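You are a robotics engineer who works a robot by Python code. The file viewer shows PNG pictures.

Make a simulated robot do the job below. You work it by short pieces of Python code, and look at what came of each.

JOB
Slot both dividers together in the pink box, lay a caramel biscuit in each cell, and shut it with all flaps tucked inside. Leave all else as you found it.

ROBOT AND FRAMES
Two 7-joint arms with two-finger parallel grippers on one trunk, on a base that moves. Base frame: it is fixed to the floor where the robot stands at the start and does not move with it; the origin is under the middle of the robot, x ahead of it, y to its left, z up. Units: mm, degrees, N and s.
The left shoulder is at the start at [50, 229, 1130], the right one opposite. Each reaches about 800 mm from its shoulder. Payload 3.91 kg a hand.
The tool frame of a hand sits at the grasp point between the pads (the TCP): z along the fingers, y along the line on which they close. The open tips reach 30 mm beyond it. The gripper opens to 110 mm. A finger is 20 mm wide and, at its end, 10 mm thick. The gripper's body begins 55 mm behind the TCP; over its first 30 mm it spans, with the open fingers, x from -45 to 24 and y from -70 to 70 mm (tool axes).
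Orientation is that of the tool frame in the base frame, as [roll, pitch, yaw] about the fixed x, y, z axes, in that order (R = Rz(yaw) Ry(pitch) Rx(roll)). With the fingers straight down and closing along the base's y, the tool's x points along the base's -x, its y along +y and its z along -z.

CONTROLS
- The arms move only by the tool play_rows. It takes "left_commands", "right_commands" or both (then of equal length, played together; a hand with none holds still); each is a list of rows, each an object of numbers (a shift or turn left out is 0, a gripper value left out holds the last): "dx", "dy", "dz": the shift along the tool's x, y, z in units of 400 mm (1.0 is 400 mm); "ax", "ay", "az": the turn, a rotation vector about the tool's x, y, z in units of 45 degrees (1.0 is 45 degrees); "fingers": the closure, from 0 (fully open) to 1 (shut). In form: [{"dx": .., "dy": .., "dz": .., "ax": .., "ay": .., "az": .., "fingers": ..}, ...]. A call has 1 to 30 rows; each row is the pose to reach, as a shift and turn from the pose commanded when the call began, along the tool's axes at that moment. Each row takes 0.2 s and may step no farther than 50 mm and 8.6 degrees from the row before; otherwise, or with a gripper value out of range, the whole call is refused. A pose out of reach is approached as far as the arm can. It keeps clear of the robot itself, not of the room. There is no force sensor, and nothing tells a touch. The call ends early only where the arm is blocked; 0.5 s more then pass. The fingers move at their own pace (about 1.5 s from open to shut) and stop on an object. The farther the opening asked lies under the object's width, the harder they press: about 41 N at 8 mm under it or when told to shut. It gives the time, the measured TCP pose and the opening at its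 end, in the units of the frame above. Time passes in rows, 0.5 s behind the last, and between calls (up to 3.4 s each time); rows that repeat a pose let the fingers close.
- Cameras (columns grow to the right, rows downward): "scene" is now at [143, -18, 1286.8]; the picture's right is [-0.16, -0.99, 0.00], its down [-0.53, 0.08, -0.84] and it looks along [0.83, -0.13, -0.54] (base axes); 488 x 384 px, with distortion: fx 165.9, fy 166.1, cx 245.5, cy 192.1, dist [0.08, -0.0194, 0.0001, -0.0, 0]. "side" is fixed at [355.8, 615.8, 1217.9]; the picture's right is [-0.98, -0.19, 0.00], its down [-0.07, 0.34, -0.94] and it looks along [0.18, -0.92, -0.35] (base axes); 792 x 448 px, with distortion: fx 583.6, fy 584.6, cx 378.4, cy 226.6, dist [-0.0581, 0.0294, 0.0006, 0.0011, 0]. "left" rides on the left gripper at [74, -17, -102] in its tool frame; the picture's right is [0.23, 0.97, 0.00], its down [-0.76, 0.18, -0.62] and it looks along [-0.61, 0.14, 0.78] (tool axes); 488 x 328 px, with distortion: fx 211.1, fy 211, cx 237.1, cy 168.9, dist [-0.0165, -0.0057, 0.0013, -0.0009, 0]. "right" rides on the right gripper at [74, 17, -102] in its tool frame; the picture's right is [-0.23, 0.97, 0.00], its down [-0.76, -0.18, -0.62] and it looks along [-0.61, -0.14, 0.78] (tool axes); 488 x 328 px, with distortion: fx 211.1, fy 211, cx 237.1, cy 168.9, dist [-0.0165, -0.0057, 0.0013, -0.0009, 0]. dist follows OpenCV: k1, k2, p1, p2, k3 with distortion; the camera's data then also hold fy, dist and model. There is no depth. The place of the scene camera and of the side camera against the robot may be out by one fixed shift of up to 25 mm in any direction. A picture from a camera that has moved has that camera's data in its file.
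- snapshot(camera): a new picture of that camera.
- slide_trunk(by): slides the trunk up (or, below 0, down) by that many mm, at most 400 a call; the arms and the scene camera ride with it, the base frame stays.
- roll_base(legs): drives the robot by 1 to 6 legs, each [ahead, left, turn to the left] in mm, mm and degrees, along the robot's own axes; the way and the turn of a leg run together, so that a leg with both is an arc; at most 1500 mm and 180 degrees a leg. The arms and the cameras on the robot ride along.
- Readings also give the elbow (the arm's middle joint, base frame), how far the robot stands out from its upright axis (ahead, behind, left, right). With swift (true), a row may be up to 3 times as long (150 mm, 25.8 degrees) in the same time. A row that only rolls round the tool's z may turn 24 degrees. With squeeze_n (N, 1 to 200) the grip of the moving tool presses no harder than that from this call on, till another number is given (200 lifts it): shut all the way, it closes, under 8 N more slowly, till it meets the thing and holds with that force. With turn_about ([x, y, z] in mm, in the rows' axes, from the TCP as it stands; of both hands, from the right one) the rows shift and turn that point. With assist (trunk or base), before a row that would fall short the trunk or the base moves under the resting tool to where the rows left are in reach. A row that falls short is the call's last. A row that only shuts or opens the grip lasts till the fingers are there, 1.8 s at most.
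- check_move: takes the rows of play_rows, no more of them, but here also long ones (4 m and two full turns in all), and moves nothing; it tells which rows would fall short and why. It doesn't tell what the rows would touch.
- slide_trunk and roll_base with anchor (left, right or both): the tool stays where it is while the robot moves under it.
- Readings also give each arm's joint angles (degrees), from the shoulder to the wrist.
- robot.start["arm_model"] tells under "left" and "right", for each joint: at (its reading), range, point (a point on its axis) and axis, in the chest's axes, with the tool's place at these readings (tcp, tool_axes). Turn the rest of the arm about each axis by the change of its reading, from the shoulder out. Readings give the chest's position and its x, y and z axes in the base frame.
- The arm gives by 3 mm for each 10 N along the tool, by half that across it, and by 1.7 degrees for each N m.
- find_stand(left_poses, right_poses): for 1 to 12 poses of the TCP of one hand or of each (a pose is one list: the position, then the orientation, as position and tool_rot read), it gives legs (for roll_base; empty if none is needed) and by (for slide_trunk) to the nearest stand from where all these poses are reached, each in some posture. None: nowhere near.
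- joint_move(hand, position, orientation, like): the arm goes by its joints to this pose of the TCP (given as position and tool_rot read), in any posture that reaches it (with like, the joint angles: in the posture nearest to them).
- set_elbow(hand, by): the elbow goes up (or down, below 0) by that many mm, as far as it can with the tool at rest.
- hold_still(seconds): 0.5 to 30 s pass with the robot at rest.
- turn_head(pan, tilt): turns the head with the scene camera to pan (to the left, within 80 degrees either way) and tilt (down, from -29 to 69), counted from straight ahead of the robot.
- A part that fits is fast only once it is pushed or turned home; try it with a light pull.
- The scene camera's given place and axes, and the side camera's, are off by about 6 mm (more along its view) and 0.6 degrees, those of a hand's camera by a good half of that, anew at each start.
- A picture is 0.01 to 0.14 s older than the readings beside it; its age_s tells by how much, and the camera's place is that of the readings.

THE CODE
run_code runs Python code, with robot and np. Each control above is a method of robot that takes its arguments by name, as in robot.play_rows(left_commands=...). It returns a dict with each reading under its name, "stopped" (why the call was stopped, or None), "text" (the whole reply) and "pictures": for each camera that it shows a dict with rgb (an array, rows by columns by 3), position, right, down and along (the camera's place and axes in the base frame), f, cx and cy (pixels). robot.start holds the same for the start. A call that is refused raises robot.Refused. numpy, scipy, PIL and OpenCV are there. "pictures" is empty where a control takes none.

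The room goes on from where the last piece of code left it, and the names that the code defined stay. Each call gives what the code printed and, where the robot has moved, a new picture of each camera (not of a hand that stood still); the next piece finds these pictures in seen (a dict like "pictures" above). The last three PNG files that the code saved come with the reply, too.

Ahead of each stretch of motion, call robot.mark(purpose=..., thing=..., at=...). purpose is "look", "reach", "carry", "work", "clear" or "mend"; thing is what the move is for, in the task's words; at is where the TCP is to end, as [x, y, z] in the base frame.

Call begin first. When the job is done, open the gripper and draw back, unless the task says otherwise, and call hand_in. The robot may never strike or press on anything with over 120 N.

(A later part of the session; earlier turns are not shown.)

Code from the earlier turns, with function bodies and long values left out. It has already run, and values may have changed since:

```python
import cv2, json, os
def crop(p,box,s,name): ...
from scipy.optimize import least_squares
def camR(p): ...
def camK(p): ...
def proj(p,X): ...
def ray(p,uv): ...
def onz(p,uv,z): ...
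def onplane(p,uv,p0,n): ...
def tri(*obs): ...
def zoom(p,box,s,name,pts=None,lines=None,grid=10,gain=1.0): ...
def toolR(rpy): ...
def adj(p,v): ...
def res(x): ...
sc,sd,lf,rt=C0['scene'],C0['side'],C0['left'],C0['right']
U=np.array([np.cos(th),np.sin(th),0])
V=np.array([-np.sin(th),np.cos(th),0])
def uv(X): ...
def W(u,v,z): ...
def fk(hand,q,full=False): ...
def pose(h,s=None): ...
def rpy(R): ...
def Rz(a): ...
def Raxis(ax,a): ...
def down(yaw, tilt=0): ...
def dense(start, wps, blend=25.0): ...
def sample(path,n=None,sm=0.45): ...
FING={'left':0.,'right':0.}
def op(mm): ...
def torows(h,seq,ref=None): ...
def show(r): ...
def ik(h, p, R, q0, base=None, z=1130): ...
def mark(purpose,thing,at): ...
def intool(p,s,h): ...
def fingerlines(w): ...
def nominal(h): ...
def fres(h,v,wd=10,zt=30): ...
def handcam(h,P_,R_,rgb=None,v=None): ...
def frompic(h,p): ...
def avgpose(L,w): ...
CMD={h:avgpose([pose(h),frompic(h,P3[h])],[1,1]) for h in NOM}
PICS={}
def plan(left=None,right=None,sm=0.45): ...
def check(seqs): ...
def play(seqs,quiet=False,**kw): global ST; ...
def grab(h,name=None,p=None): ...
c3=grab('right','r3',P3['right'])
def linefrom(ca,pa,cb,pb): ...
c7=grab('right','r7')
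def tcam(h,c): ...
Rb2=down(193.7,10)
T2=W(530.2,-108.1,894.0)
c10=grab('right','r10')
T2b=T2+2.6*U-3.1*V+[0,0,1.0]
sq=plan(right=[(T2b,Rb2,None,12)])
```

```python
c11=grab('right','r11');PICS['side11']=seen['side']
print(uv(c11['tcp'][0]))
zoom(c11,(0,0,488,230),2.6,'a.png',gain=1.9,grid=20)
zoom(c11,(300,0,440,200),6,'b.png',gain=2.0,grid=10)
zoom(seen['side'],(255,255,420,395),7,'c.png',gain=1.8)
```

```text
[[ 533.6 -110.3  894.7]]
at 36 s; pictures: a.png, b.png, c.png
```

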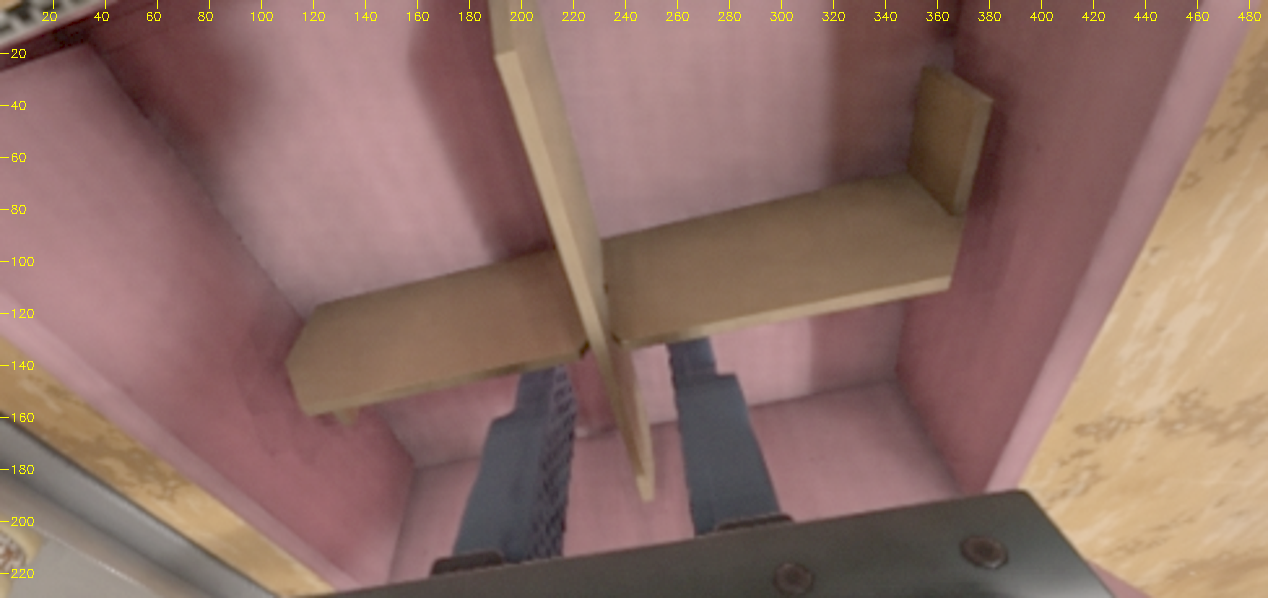

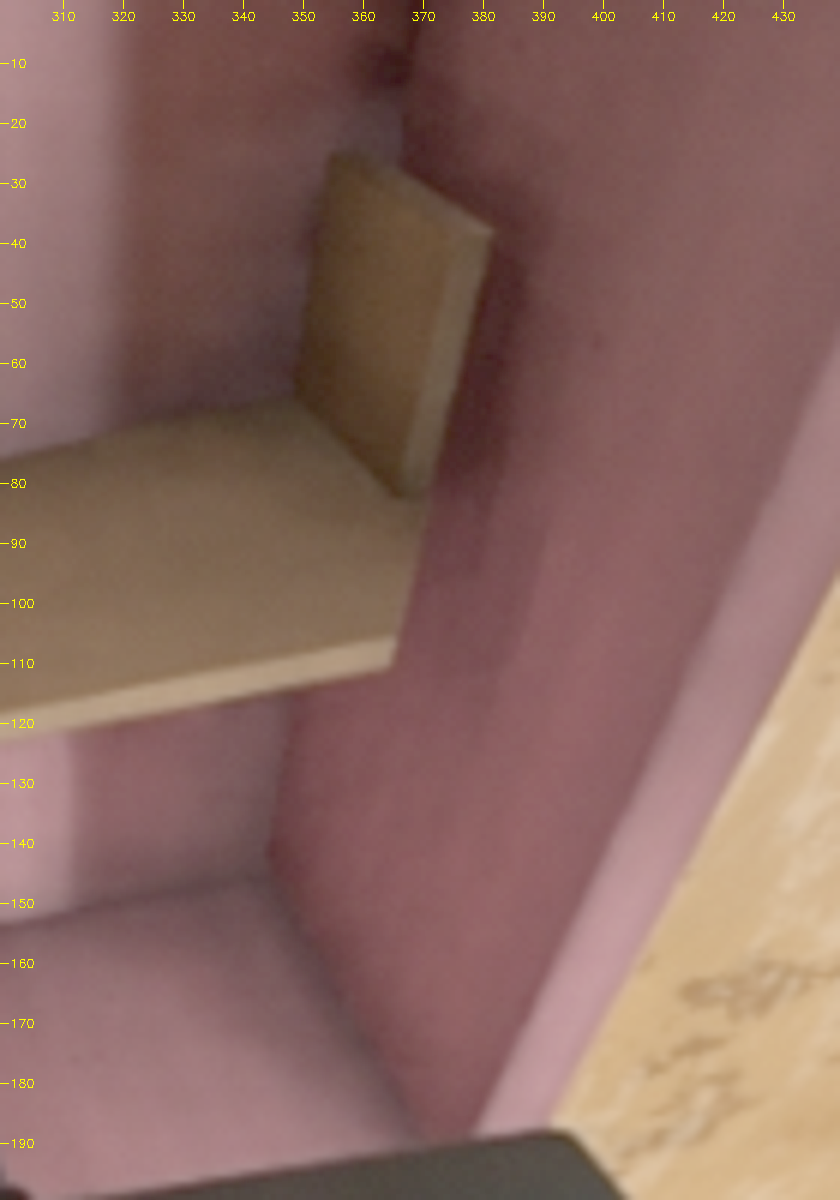

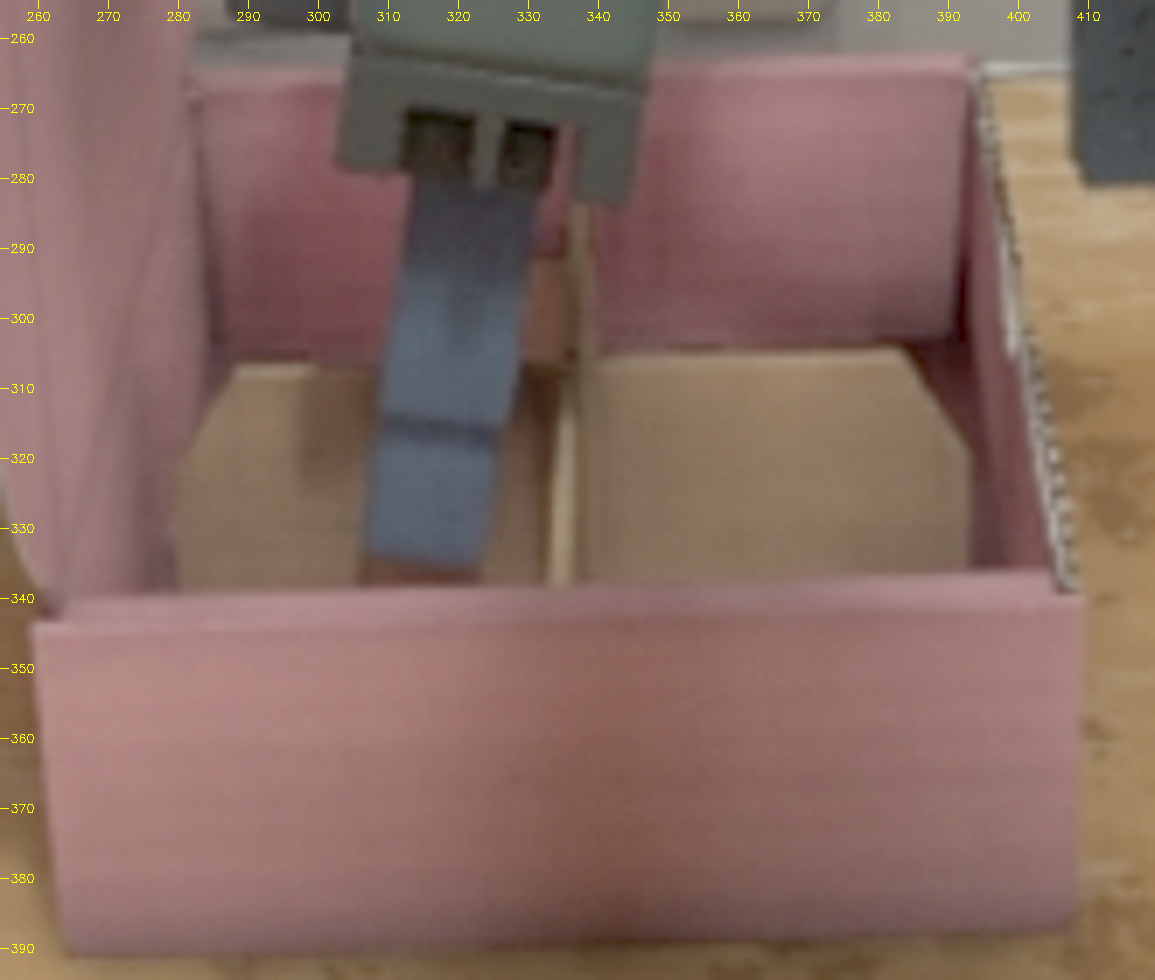

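```python
print('side: D2',uv(onplane(sd,[(279,322),(393.3,320),(288.3,307),(383.3,304.5)],W(0,-108.5,0),V)))
print('side: front wall inner top', uv(onz(sd,[(393.5,267),(397.8,296),(405,336)],902)),'floor',uv(onz(sd,[(390.3,303),(284,306)],846)))
print('D1 top front',uv(onz(c11,[(238.5,131),(365.5,105.5),(118,156.5)],889)))
print('D1 bottom front',uv(onz(c11,[(232,91),(349,65.5),(122.5,116.5)],843.5)))
print('D2 top',uv(onz(c11,[(190.5,21),(197.5,19),(246,192),(251,191.5)],889)))
print('floor',uv(onz(c11,[(159.5,179.5),(344.5,144.5),(100,104),(367,18),(34,17)],843.5)))
print('rim',uv(onz(c11,[(440,55),(378,188),(0,111),(144,226)],899.5)))
print('ear',uv(onz(c11,[(381.5,38),(371,82)],866.5)),uv(onz(c11,[(360,24.5),(354.5,25)],843.5)))
# biscuit outlines
def biscuit_mask(c):
    a=c['rgb'].astype(float);a=cv2.GaussianBlur(a,(0,0),0.6)
    return ((a[...,0]-a[...,2])>48)&(a[...,1]>0.74*a[...,0])&(a[...,0]>150)
def circ(c,pts,z):
    X=uv(onz(c,pts,z))[:,:2]
    s=least_squares(lambda x:np.linalg.norm(X-x[:2],axis=1)-x[2],np.r_[X.mean(0),28]);return s.x,np.abs(s.fun).max().round(1)
for z in (871,874):
    print(z,'b1',circ(c3,[(124.3,37),(131,18),(146,12.7),(165,20),(179.7,50),(172,69),(158,75.5),(140,68),(129,54)],z))
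    print('b2',circ(c3,[(190.7,30),(196,10),(240,9),(247.7,34),(240,57),(221,65.3),(203,59),(194,47)],z))
    print('b3',circ(c3,[(363.5,54),(372,35),(400,17.7),(417,24),(421.5,39),(412,62),(383,78.3),(367,72)],z))
    print('b4',circ(c3,[(350,125),(372,115.5),(386,120),(390.3,130),(385,141),(377,148)],z))
    print('b4 r7',circ(c7,[(293,150),(303,137),(330,129),(353,133),(363,150),(357,168),(340,181),(315,186)],z))
def cyl(u,v,z0,z1,r=28):
    a=np.radians(np.arange(0,361,15));return [[W(u+r*np.cos(t),v+r*np.sin(t),z) for t in a] for z in (z0,z1)]
zoom(c7,(270,0,440,200),5.5,'a.png',gain=1.2)
```

```text
side: D2 [[ 583.3 -108.5  874.3]
 [ 446.8 -108.5  872.6]
 [ 571.  -108.5  894.1]
 [ 458.8 -108.5  893.9]]
side: front wall inner top [[ 440.1 -196.3  902. ]
 [ 441.1 -113.6  902. ]
 [ 440.9  -23.2  902. ]] floor [[ 443.9 -201.1  846. ]
 [ 588.4 -201.   846. ]]
D1 top front [[ 512.5 -104.8  889. ]
 [ 513.3  -38.6  889. ]
 [ 512.  -178.2  889. ]]
D1 bottom front [[ 512.6 -107.1  843.5]
 [ 514.1  -28.8  843.5]
 [ 511.5 -191.1  843.5]]
D2 top [[ 458.6 -110.6  889. ]
 [ 458.7 -107.9  889. ]
 [ 569.5 -112.   889. ]
 [ 569.9 -108.3  889. ]]
floor [[ 586.3 -201.1  843.5]
 [ 587.   -21.7  843.5]
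 [ 498.3 -199.9  843.5]
 [ 488.3  -22.5  843.5]
 [ 443.9 -198.7  843.5]]
rim [[ 488.3  -20.1  899.5]
 [ 576.7  -21.7  899.5]
 [ 466.4 -199.7  899.5]
 [ 576.8 -197.4  899.5]]
ear [[491.3 -25.2 866.5]
 [515.  -25.3 866.5]] [[490.9 -25.9 843.5]
 [490.4 -29.1 843.5]]
871 b1 (array([ 494.7, -395.6,   28.4]), np.float64(1.0))
b2 (array([ 565.3, -402. ,   29.2]), np.float64(0.6))
b3 (array([ 740.2, -455.7,   29.5]), np.float64(0.6))
b4 (array([ 726. , -560.4,   31.2]), np.float64(1.0))
b4 r7 (array([ 728. , -561.1,   31.9]), np.float64(2.1))
874 b1 (array([ 495.8, -395.5,   28.1]), np.float64(1.0))
b2 (array([ 565.5, -401.7,   28.8]), np.float64(0.6))
b3 (array([ 738.4, -454.8,   29.2]), np.float64(0.6))
b4 (array([ 724.3, -558.3,   30.9]), np.float64(1.0))
b4 r7 (array([ 726.8, -557.5,   31. ]), np.float64(2.1))
at 36 s; pictures: a.png
```

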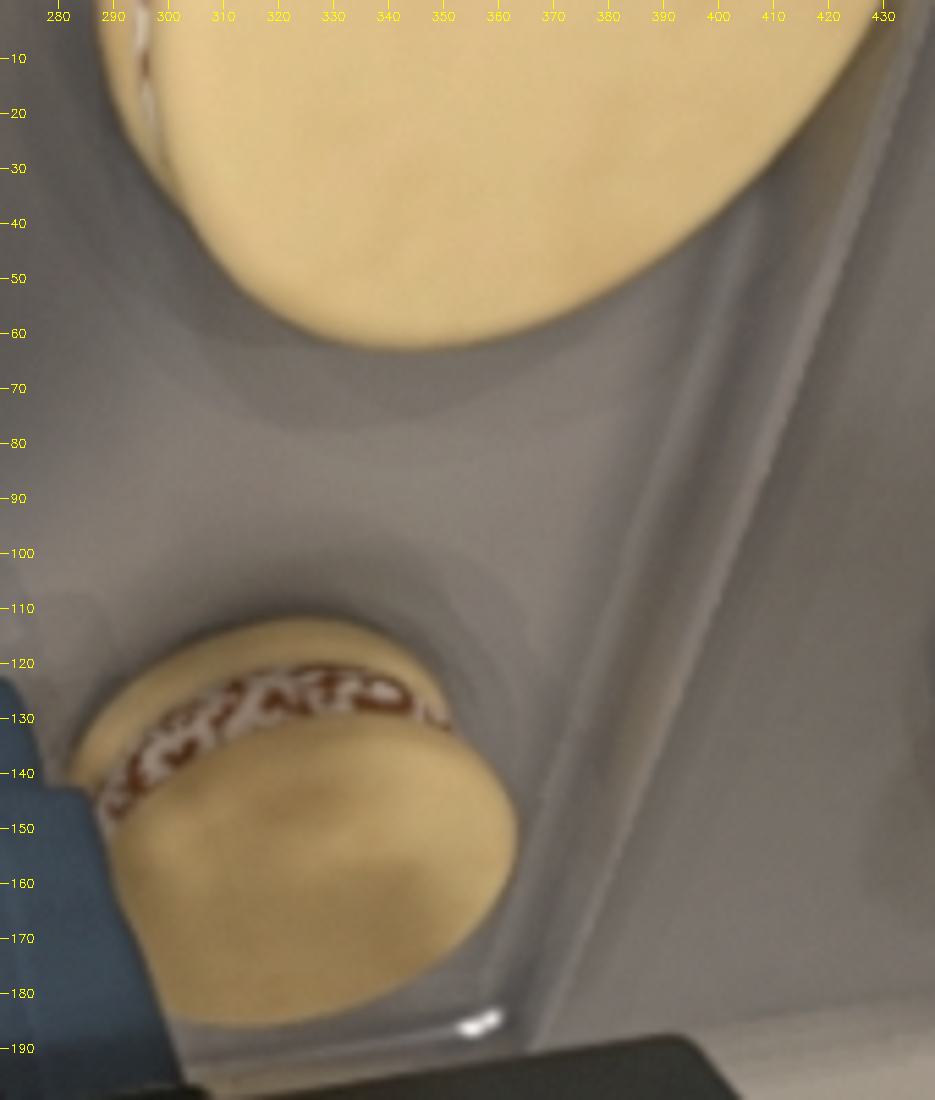

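```python
BX=dict(u0=440.3,u1=586.7,v0=-200.3,v1=-21.3,d1=514.2,d2=-109.3)
def obstacles():
    b=BX
    return np.array([[b['u0']-4,b['u0'],-210,-11,840,899.5],[b['u1'],b['u1']+4,-260,40,840,1105],[436,590,b['v1'],b['v1']+9.5,840,899.5],[436,590,b['v0']-9.5,b['v0'],840,899.5],
      [b['d1']-1.6,b['d1']+1.6,b['d2']-83.5,b['d2']+83.5,840,889],[446,583,b['d2']-1.6,b['d2']+1.6,840,889],
      [b['d1']-24,b['d1'],b['d2']+80.4,b['d2']+83.5,840,866.5],[b['d1'],b['d1']+24,b['d2']-83.5,b['d2']-80.4,840,866.5]])
def boxpts(x0,x1,y0,y1,z0,z1,st=3.,cut=0):
    xs,ys,zs=[np.linspace(a,b,max(2,int(abs(b-a)/st)+1)) for a,b in((x0,x1),(y0,y1),(z0,z1))]
    G=np.array(np.meshgrid(xs,ys,zs,indexing='ij')).reshape(3,-1).T
    m=((G[:,0]==x0)|(G[:,0]==x1)).astype(int)+((G[:,1]==y0)|(G[:,1]==y1))+((G[:,2]==z0)|(G[:,2]==z1))
    return G[m>=2]
def handpts(w,h='right'):
    L=[]
    for s in(-1,1):
        L.append(boxpts(-10,10,s*w/2,s*(w/2+10),2,30,2));L.append(boxpts(-11,11,s*w/2,s*(w/2+15),-45,2,2));L.append(boxpts(-13,13,s*w/2,s*(w/2+15),-58,-45,3))
    L.append(boxpts(-24,24,-59,59,-105,-55,6));L.append(boxpts(-45,-24,-30,30,-108,-68,6))
    s=1 if h=='right' else -1
    L.append(boxpts(62,104,17*s-20,17*s+20,-130,-88,6))
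    return np.vstack(L)
def clear(X,O):
    d=np.stack([np.maximum(O[None,:,2*i]-X[:,None,i],X[:,None,i]-O[None,:,2*i+1]) for i in range(3)],-1)
    return (np.linalg.norm(np.maximum(d,0),axis=-1)+np.minimum(d.max(-1),0)).min()
def bis_tcp(u,v,R,zc=868.5): return W(u,v,zc)-R[:,2]*22.5
HP=handpts(62)
cells={'BL':(551,-66),'BR':(551,-154),'FL':(478.5,-66),'FR':(478.5,-154)}
for name,tilts in (('BL',(13,16,20)),('BR',(13,16,20)),('FL',(0,)),('FR',(0,))):
  for tilt in tilts:
    best=[]
    for ph in (-40,-35,-30,-20,-10,0,10,20,30,35,40):
        R=down(193.4+ph,tilt);Xr=uv(HP@R.T);bb=(-9,0,0)
        for du in np.arange(-4,4.1,1):
            for dv in np.arange(-6,6.1,1):
                u_,v_=cells[name][0]+du,cells[name][1]+dv
                c=clear(Xr[Xr[:,2]<140][::2]+uv(bis_tcp(u_,v_,R)),obstacles())
                if c>bb[0]: bb=(c,u_,v_)
        best.append((ph,round(bb[0],1),bb[1],bb[2]))
    print(name,tilt,[tuple(float(x) for x in b) for b in best])
print('tray rim',uv(tri((c3,(115,17)),(rt,(309,165.5)))[0]))
```

```text
BL 13 [(-40.0, -1.5, 552.0, -72.0), (-35.0, -1.0, 552.0, -68.0), (-30.0, -1.2, 553.0, -72.0), (-20.0, -1.0, 547.0, -70.0), (-10.0, -1.1, 551.0, -70.0), (0.0, -0.4, 553.0, -67.0), (10.0, -1.1, 553.0, -68.0), (20.0, -0.9, 551.0, -71.0), (30.0, 0.0, 549.0, -65.0), (35.0, -1.3, 551.0, -66.0), (40.0, -1.3, 548.0, -72.0)]
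BL 16 [(-40.0, -1.2, 549.0, -70.0), (-35.0, -1.2, 551.0, -69.0), (-30.0, -1.1, 553.0, -72.0), (-20.0, -1.1, 553.0, -70.0), (-10.0, -1.3, 549.0, -70.0), (0.0, -0.4, 553.0, -67.0), (10.0, -1.0, 548.0, -69.0), (20.0, -0.7, 551.0, -71.0), (30.0, 0.5, 555.0, -64.0), (35.0, -0.2, 551.0, -65.0), (40.0, -1.3, 548.0, -68.0)]
BL 20 [(-40.0, -1.2, 550.0, -70.0), (-35.0, -1.4, 549.0, -72.0), (-30.0, -1.3, 548.0, -72.0), (-20.0, -1.2, 553.0, -71.0), (-10.0, -1.3, 549.0, -70.0), (0.0, -0.5, 553.0, -67.0), (10.0, -1.0, 549.0, -69.0), (20.0, -0.9, 548.0, -71.0), (30.0, 0.4, 555.0, -63.0), (35.0, 0.6, 553.0, -64.0), (40.0, -1.1, 553.0, -63.0)]
BR 13 [(-40.0, -1.5, 552.0, -157.0), (-35.0, -0.9, 552.0, -160.0), (-30.0, 0.5, 549.0, -154.0), (-20.0, -0.2, 553.0, -154.0), (-10.0, 0.0, 555.0, -154.0), (0.0, 0.8, 551.0, -153.0), (10.0, -1.0, 547.0, -149.0), (20.0, -0.7, 551.0, -149.0), (30.0, -0.4, 548.0, -152.0), (35.0, -1.3, 551.0, -153.0), (40.0, -1.3, 548.0, -149.0)]
BR 16 [(-40.0, -1.2, 549.0, -160.0), (-35.0, 0.5, 552.0, -154.0), (-30.0, 0.9, 555.0, -155.0), (-20.0, -0.5, 553.0, -154.0), (-10.0, 0.1, 555.0, -154.0), (0.0, 0.8, 551.0, -153.0), (10.0, -1.1, 547.0, -149.0), (20.0, -0.8, 551.0, -149.0), (30.0, -1.0, 548.0, -151.0), (35.0, -0.2, 551.0, -151.0), (40.0, -1.3, 548.0, -154.0)]
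BR 20 [(-40.0, -1.2, 550.0, -153.0), (-35.0, 0.6, 553.0, -155.0), (-30.0, 0.4, 551.0, -156.0), (-20.0, -0.8, 548.0, -154.0), (-10.0, -0.1, 555.0, -154.0), (0.0, 0.8, 547.0, -153.0), (10.0, -1.2, 552.0, -149.0), (20.0, -1.2, 549.0, -149.0), (30.0, -1.4, 550.0, -148.0), (35.0, -1.1, 552.0, -150.0), (40.0, -1.1, 553.0, -151.0)]
FL 0 [(-40.0, -0.0, 474.5, -70.0), (-35.0, -0.1, 477.5, -68.0), (-30.0, 0.3, 474.5, -67.0), (-20.0, -0.7, 475.5, -72.0), (-10.0, -0.8, 474.5, -68.0), (0.0, -0.4, 478.5, -67.0), (10.0, -0.8, 474.5, -68.0), (20.0, -0.7, 475.5, -72.0), (30.0, 0.1, 474.5, -67.0), (35.0, 1.3, 477.5, -67.0), (40.0, 0.3, 478.5, -69.0)]
FR 0 [(-40.0, -0.0, 474.5, -157.0), (-35.0, 2.0, 478.5, -154.0), (-30.0, 1.7, 475.5, -153.0), (-20.0, 0.2, 475.5, -153.0), (-10.0, -0.0, 475.5, -153.0), (0.0, 1.0, 475.5, -153.0), (10.0, 0.0, 475.5, -153.0), (20.0, 0.1, 475.5, -153.0), (30.0, 1.5, 475.5, -153.0), (35.0, 2.0, 478.5, -154.0), (40.0, 0.3, 478.5, -157.0)]
tray rim [[ 463.4 -362.3  855.3]]
at 36 s; pictures: none, as the robot has not moved
```

```python
Rp3=down(180,14);G3=bis_tcp(739,-455,Rp3)
p0=CMD['right'][0]
sq=plan(right=[(p0+[0,0,40],Rb2,None,100),(p0+[0,0,72]-12*U,Rb2,op(36),150),(W(515,-345,968),down(188,12),op(76),220),(G3+[0,0,60]-15*U,Rp3,None,220),(G3+[0,0,25],Rp3,None,130),(G3,Rp3,None,70)])
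print(check(sq))
mark('reach','caramel biscuit',G3)
r=play(sq)
```

```text
every row is in reach
t 40.5 stopped None rows 20
  right cmd [ 733.7 -453.7  890.3] err [ 1.8 -0.1 -1.6] [0.28, -0.07, 0.07] open 75.8 q [85.3, 34.0, -91.9, 39.5, -93.8, 70.9, -159.4] elbow [ 389.8 -451.9 1104.9] out [693.0, 295.0, 567.0, 444.0]
at 40 s; pictures: scene, right, side
```

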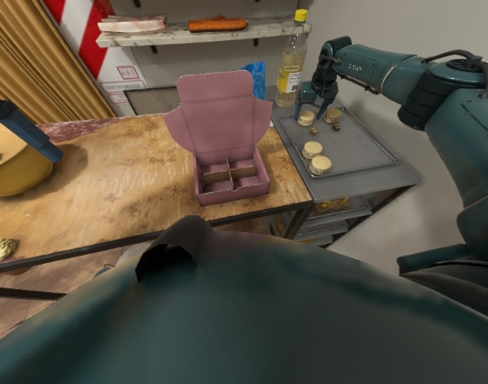

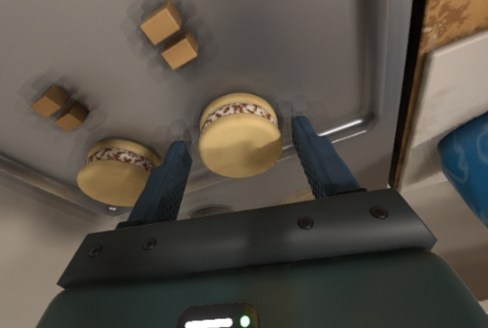

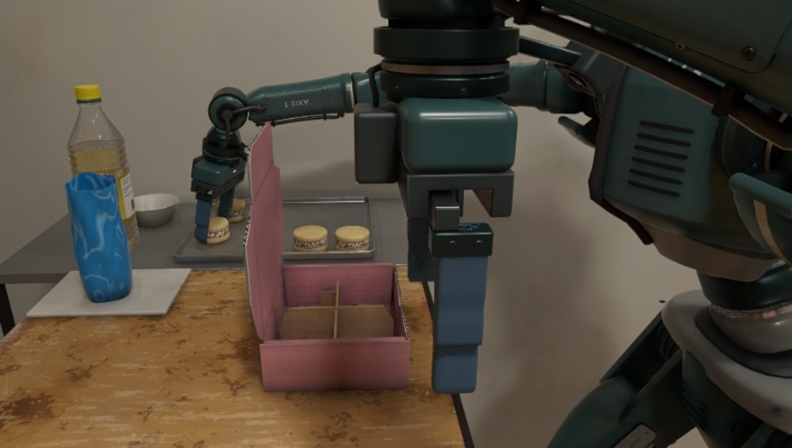

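```python
c12=grab('right','r12');PICS['side12']=seen['side'];PICS['scene12']=seen['scene']
print(uv(c12['tcp'][0]))
zoom(c12,(160,80,330,200),7,'a.png',gain=1.2,lines=cyl(739,-455,845,872,29))
zoom(seen['side'],(180,180,260,255),12,'b.png',gain=1.5)
zoom(c12,(60,120,180,220),9,'c.png',gain=1.2,lines=cyl(725,-558,845,872,29))
```

```text
[[ 734.3 -453.5  889.7]]
at 40 s; pictures: a.png, b.png, c.png
```

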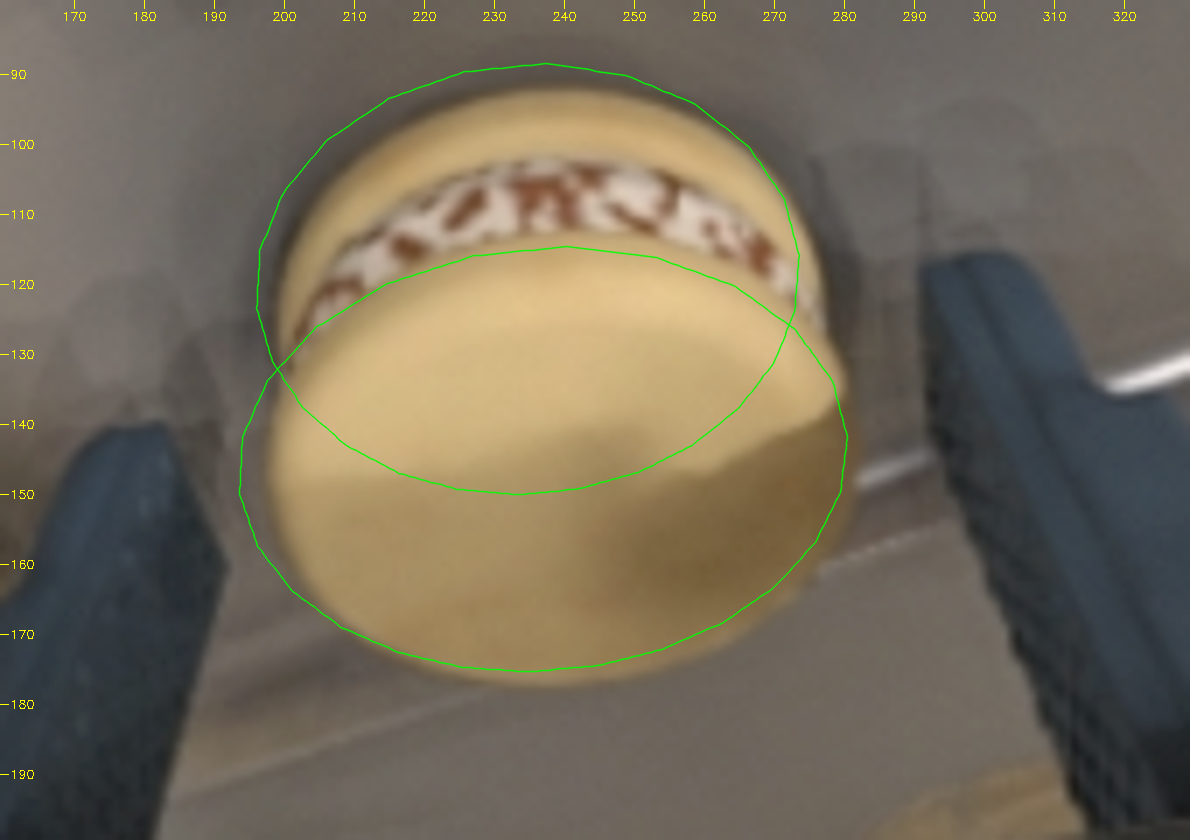

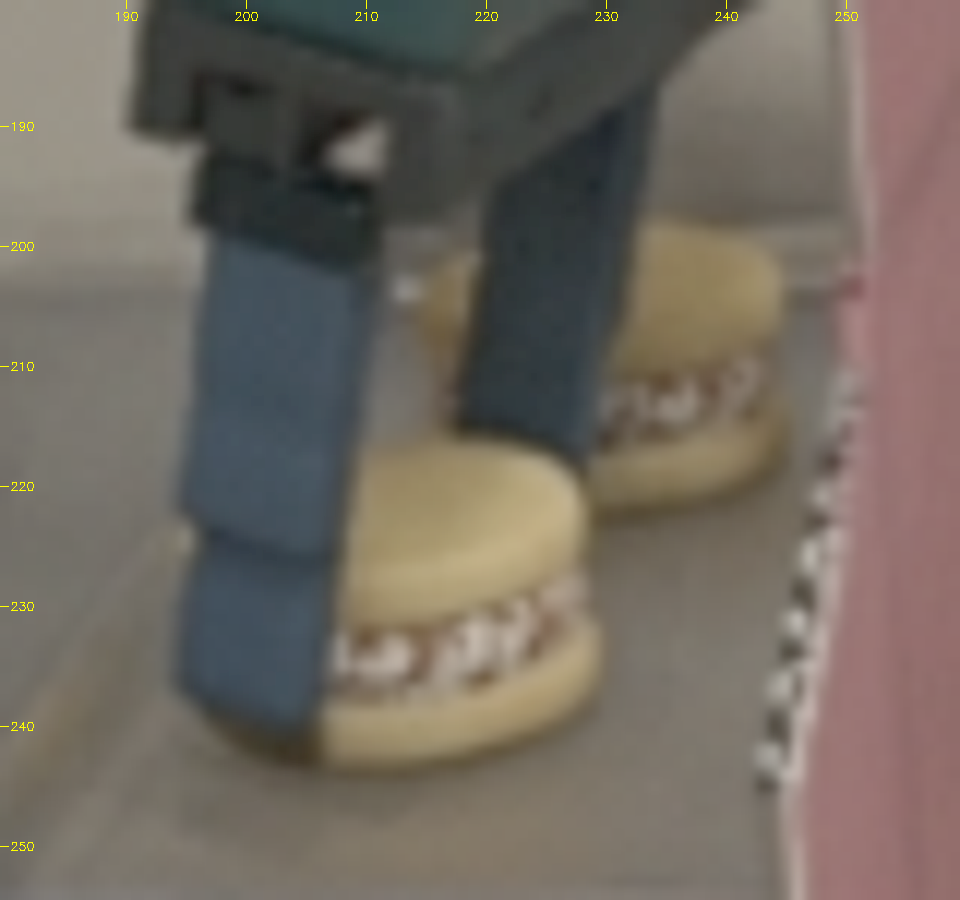

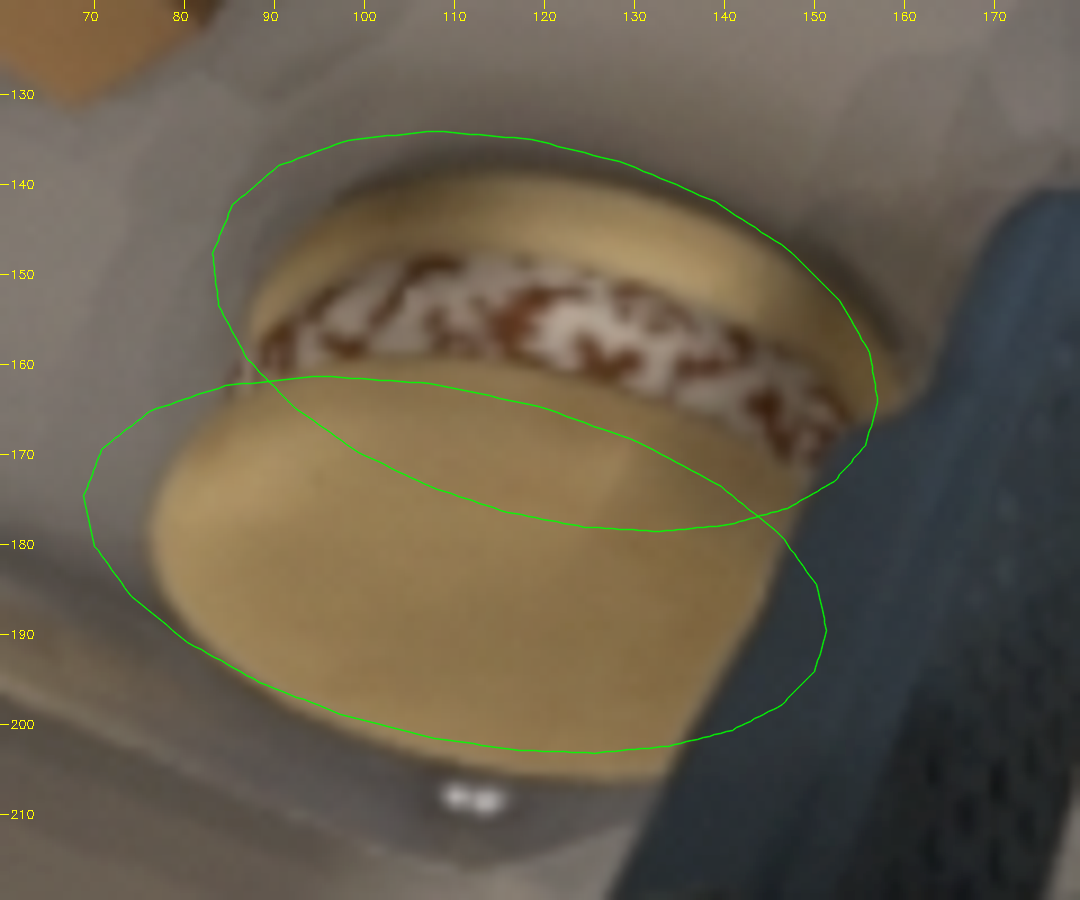

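```python
G3b=G3+Rp3@[-1.0,1.3,0]
mark('reach','caramel biscuit',G3b)
r=play({'right':[(G3b,Rp3,FING['right']),(G3b,Rp3,1.0)]},squeeze_n=10)
Rq3=down(193.4,14);Q3=bis_tcp(549,-66,Rq3);H3=Q3+[0,0,68]
sq=plan(right=[(G3b+[0,0,45]-5*U,Rp3,None,90),(W(680,-440,965),down(183,14),None,200),(W(530,-345,968),down(190,14),None,200),(W(530,-120,965),Rq3,None,200),(H3,Rq3,None,120)])
print(check(sq))
if 50<r['right_opening']<62:
    mark('carry','caramel biscuit',H3)
    r=play(sq)
```

```text
t 42.3 stopped None rows 2
  right cmd [ 735.  -452.7  890.6] err [-0.2 -0.1 -0.8] [0.28, -0.07, 0.07] open 56.6 q [85.3, 33.7, -91.8, 39.1, -93.7, 70.9, -159.5] elbow [ 391.5 -451.5 1103.9] out [694.0, 295.0, 567.0, 443.0]
every row is in reach
t 46.5 stopped None rows 19
  right cmd [543.6 -66.  958.3] err [ 1. -0. -2.] [-0.19, 0.0, -0.15] open 56.5 q [94.4, 15.1, -92.9, 95.2, -99.7, 85.8, -98.7] elbow [ 428.6 -357.6 1155.1] out [501.0, 295.0, 567.0, 343.0]
at 46 s; pictures: scene, right, side
```

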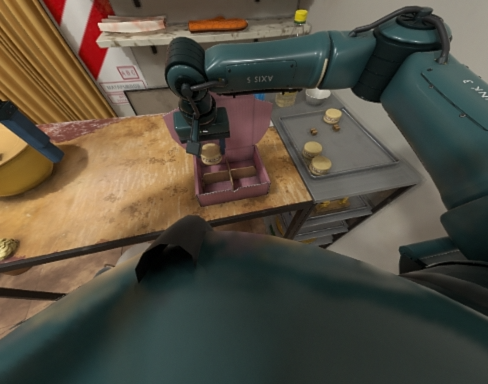

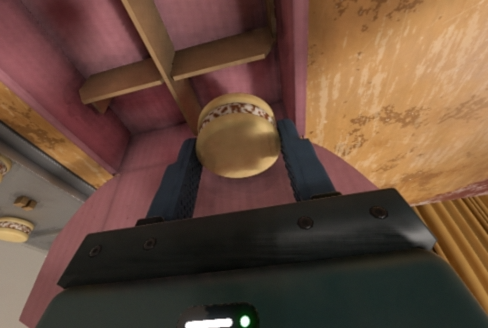

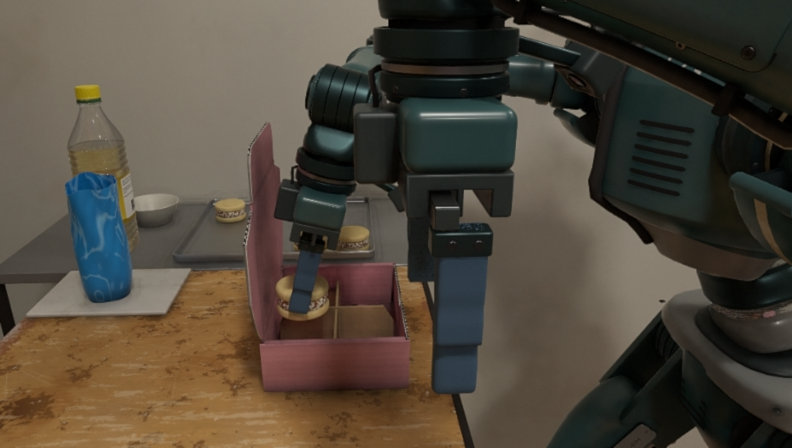

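```python
c13=grab('right','r13');PICS['side13']=seen['side']
print(uv(c13['tcp'][0]))
def boxlines(b=None):
    b=b or BX;z=899.5
    L=[[W(b['u0'],b['v0'],z),W(b['u1'],b['v0'],z),W(b['u1'],b['v1'],z),W(b['u0'],b['v1'],z),W(b['u0'],b['v0'],z)]]
    L+=[[W(b['d1'],b['d2']-71,889),W(b['d1'],b['d2']+71,889)],[W(459,b['d2'],889),W(571,b['d2'],889)]]
    return L
zoom(c13,(60,0,340,210),4.3,'a.png',gain=1.6,lines=boxlines(),grid=20)
zoom(seen['side'],(255,235,420,395),7,'c.png',gain=1.6)
```

```text
[[543.8 -65.8 957.6]]
at 46 s; pictures: a.png, c.png
```

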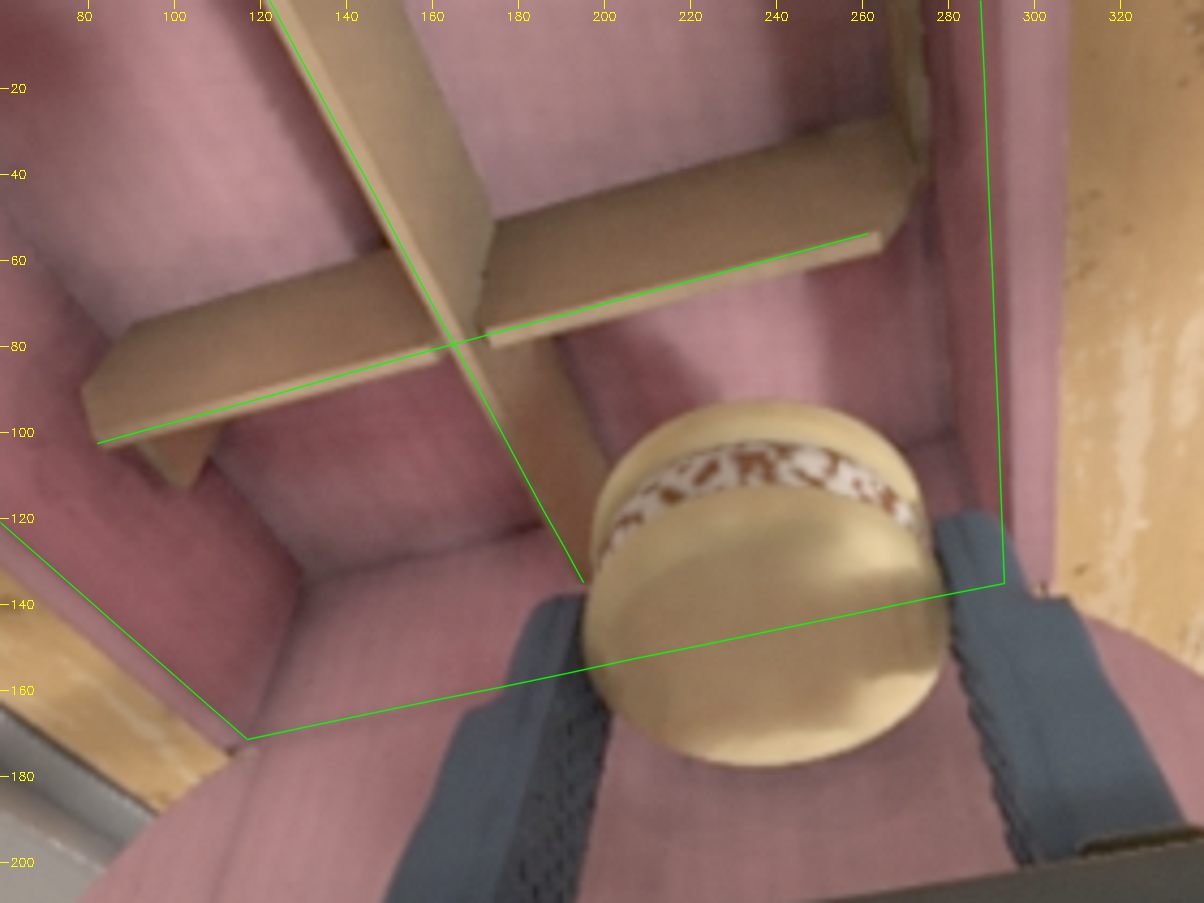

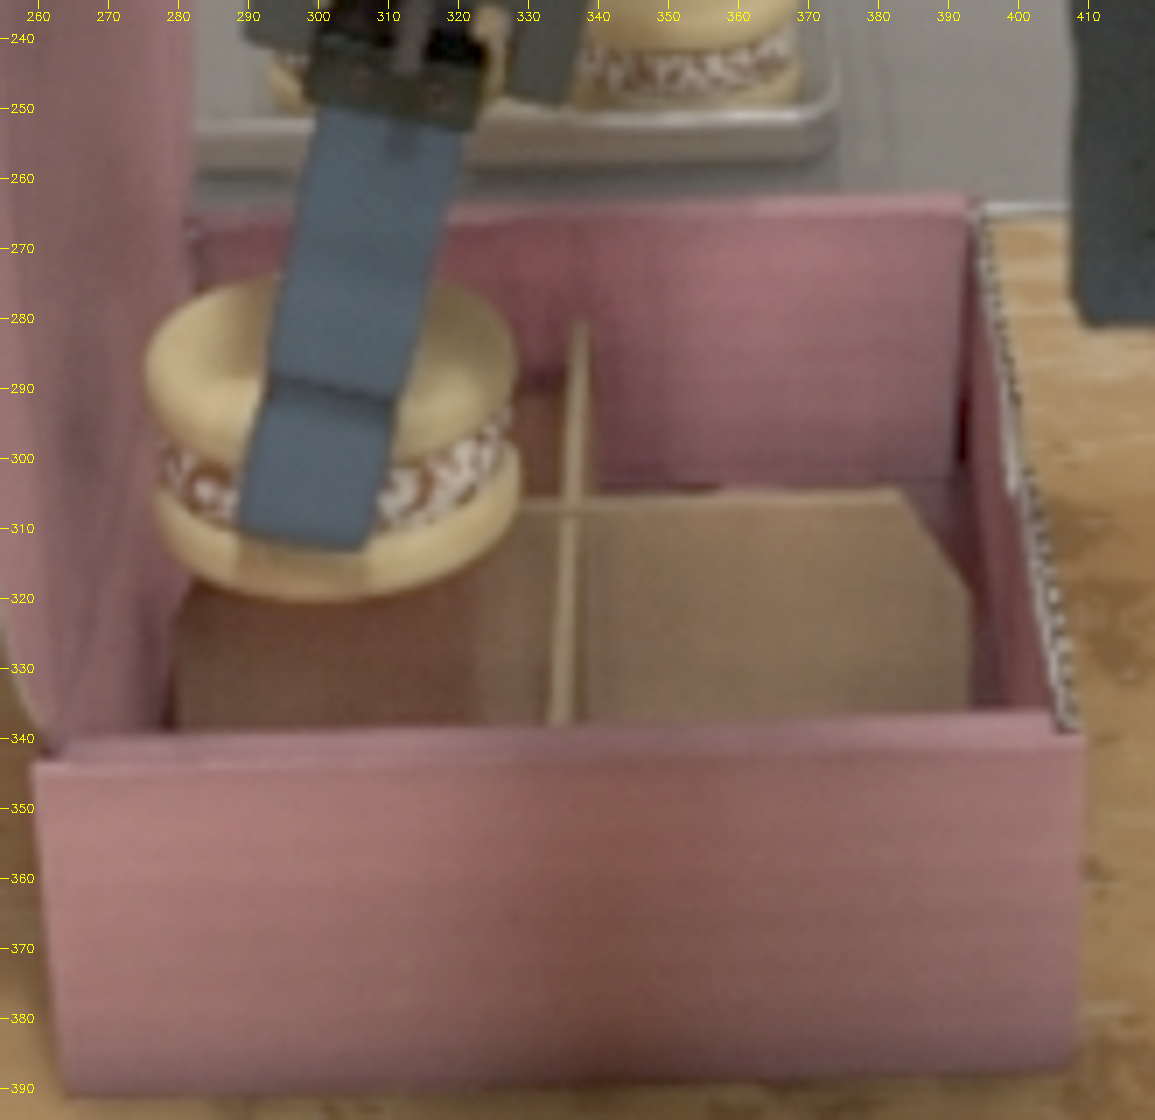

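```python
Q3=H3.copy();Q3[2]=890.8;Q3-=0.7*U
sq=plan(right=[(Q3+[0,0,40],Rq3,None,70),(Q3+[0,0,8],Rq3,None,50),(Q3,Rq3,None,25)])
sq['right']+= [(Q3,Rq3,1.0),(Q3,Rq3,op(61))]
mark('carry','caramel biscuit',Q3)
r=play(sq)
```

```text
t 49.1 stopped None rows 12
  right cmd [542.9 -66.  890.8] err [3.2 0.8 1.3] [-0.19, -0.1, -0.15] open 61.3 q [88.7, 14.4, -97.5, 94.3, -106.0, 80.4, -97.1] elbow [ 427.7 -353.1 1118.3] out [501.0, 295.0, 567.0, 343.0]
at 49 s; pictures: scene, right, side
```

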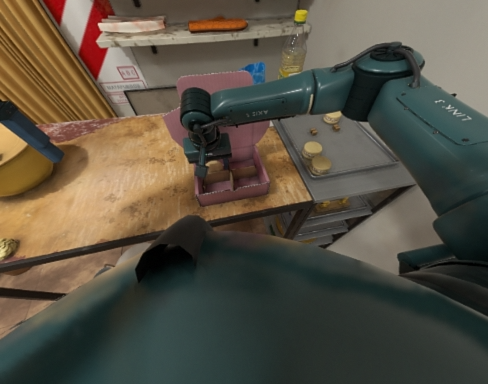

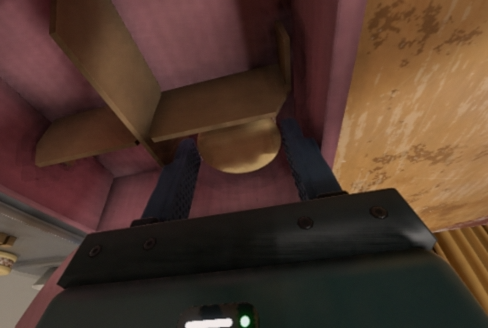

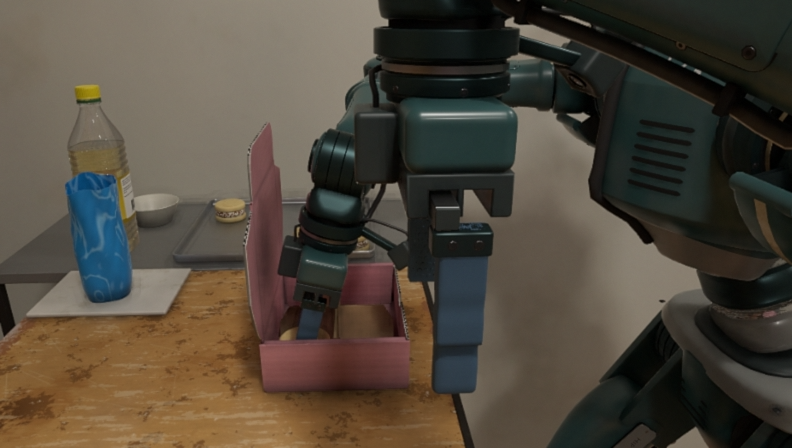

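```python
def fitbis(c,top,bot,zt=872.5,zb=846.5):
    X=np.vstack([uv(onz(c,top,zt))[:,:2]]+([uv(onz(c,bot,zb))[:,:2]] if bot else []))
    s=least_squares(lambda x:np.linalg.norm(X-x[:2],axis=1)-x[2],np.r_[X.mean(0),28]);return s.x,np.abs(s.fun).max().round(1)
print('b3',fitbis(c12,[(198,147),(210,168),(237,177.3),(265,170),(282,145)],[(199.5,120),(210,102),(238,92),(262,97),(277,120)]))
print('b4',fitbis(c12,[(76.3,178),(85,193),(105,203),(125,206)],[(87,155),(100,142),(117,138.7),(140,145),(157,160)]))
print('b4 r7',fitbis(c7,[(363,150),(357,168),(340,181),(315,186)],[(283,138),(297,119),(324,111),(343,117),(351,130)]))
Rp4=down(171,18);G4=bis_tcp(728.5,-556.5,Rp4)
p0=CMD['right'][0]
sq=plan(right=[(p0+[0,0,25],Rq3,None,60),(p0+[0,0,68]-5*U,Rq3,None,130),(W(525,-130,968),Rq3,op(66),200),(W(525,-350,968),down(184,16),op(76),220),(G4+[0,0,60]-15*U+5*V,Rp4,None,220),(G4+[0,0,25],Rp4,None,130),(G4,Rp4,None,70)])
print(len(sq['right']),check(sq))
print(ik('right',G4,Rp4,np.array([85,34,-92,39,-94,71,-159.]),z=1125)[:2])
```

```text
b3 (array([ 741.2, -453.5,   28.8]), np.float64(1.1))
b4 (array([ 729.9, -558.2,   29. ]), np.float64(1.1))
b4 r7 (array([ 728.8, -560.9,   29.8]), np.float64(1.5))
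23 every row is in reach
(array([  84.7,   39.9,  -91.2,   33.9,  -94. ,   66.9, -161.8]), np.float64(0.00041356370528885096))
at 49 s; pictures: scene, side
```

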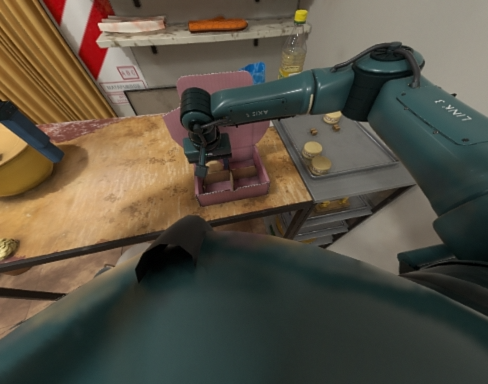

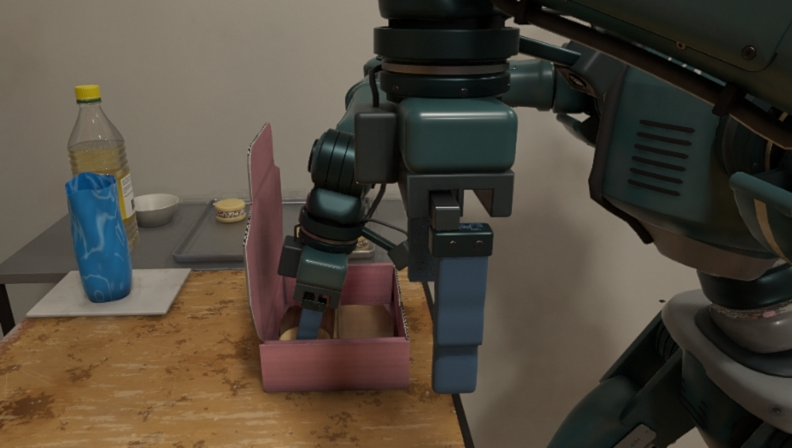

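```python
G4=bis_tcp(729,-558,Rp4)
sq=plan(right=[(p0+[0,0,25],Rq3,None,60),(p0+[0,0,68]-5*U,Rq3,None,130),(W(525,-130,968),Rq3,op(66),200),(W(525,-350,968),down(184,16),op(76),220),(G4+[0,0,60]-15*U+5*V,Rp4,None,220),(G4+[0,0,25],Rp4,None,130),(G4,Rp4,None,70)])
mark('reach','caramel biscuit',G4)
r=play(sq)
```

```text
t 54.1 stopped None rows 23
  right cmd [ 722.6 -555.3  889.9] err [ 0.3  0.4 -1.1] [0.05, -0.13, 0.03] open 75.9 q [84.4, 39.5, -91.1, 32.8, -93.7, 66.5, -162.4] elbow [ 374.3 -477.7 1098.7] out [684.0, 295.0, 567.0, 542.0]
at 54 s; pictures: scene, right, side
```

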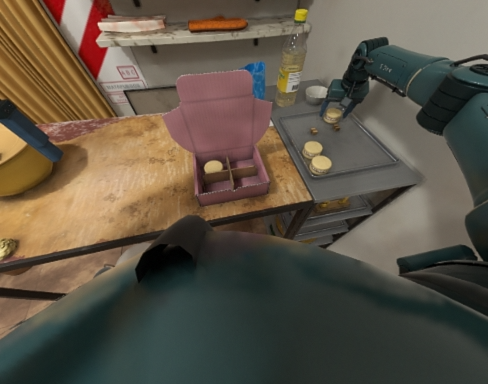

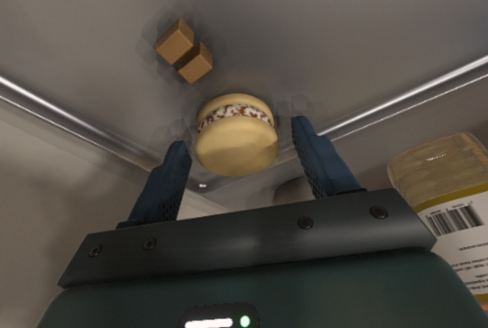

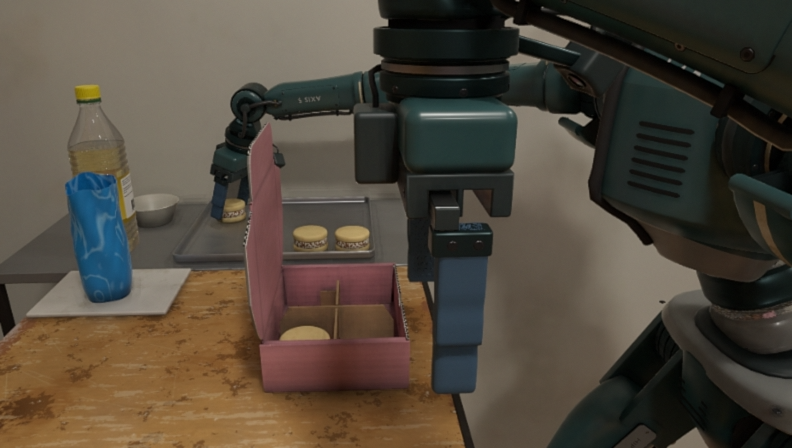

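```python
c14=grab('right','r14');PICS['side14']=seen['side'];PICS['scene14']=seen['scene']
print(uv(c14['tcp'][0]))
zoom(c14,(160,80,330,200),7,'a.png',gain=1.2,lines=cyl(729,-558,846.5,872.5,28.7))
zoom(seen['side'],(255,255,420,395),6,'c.png',gain=1.6)
```

```text
[[ 723.1 -555.   889.6]]
at 54 s; pictures: a.png, c.png
```

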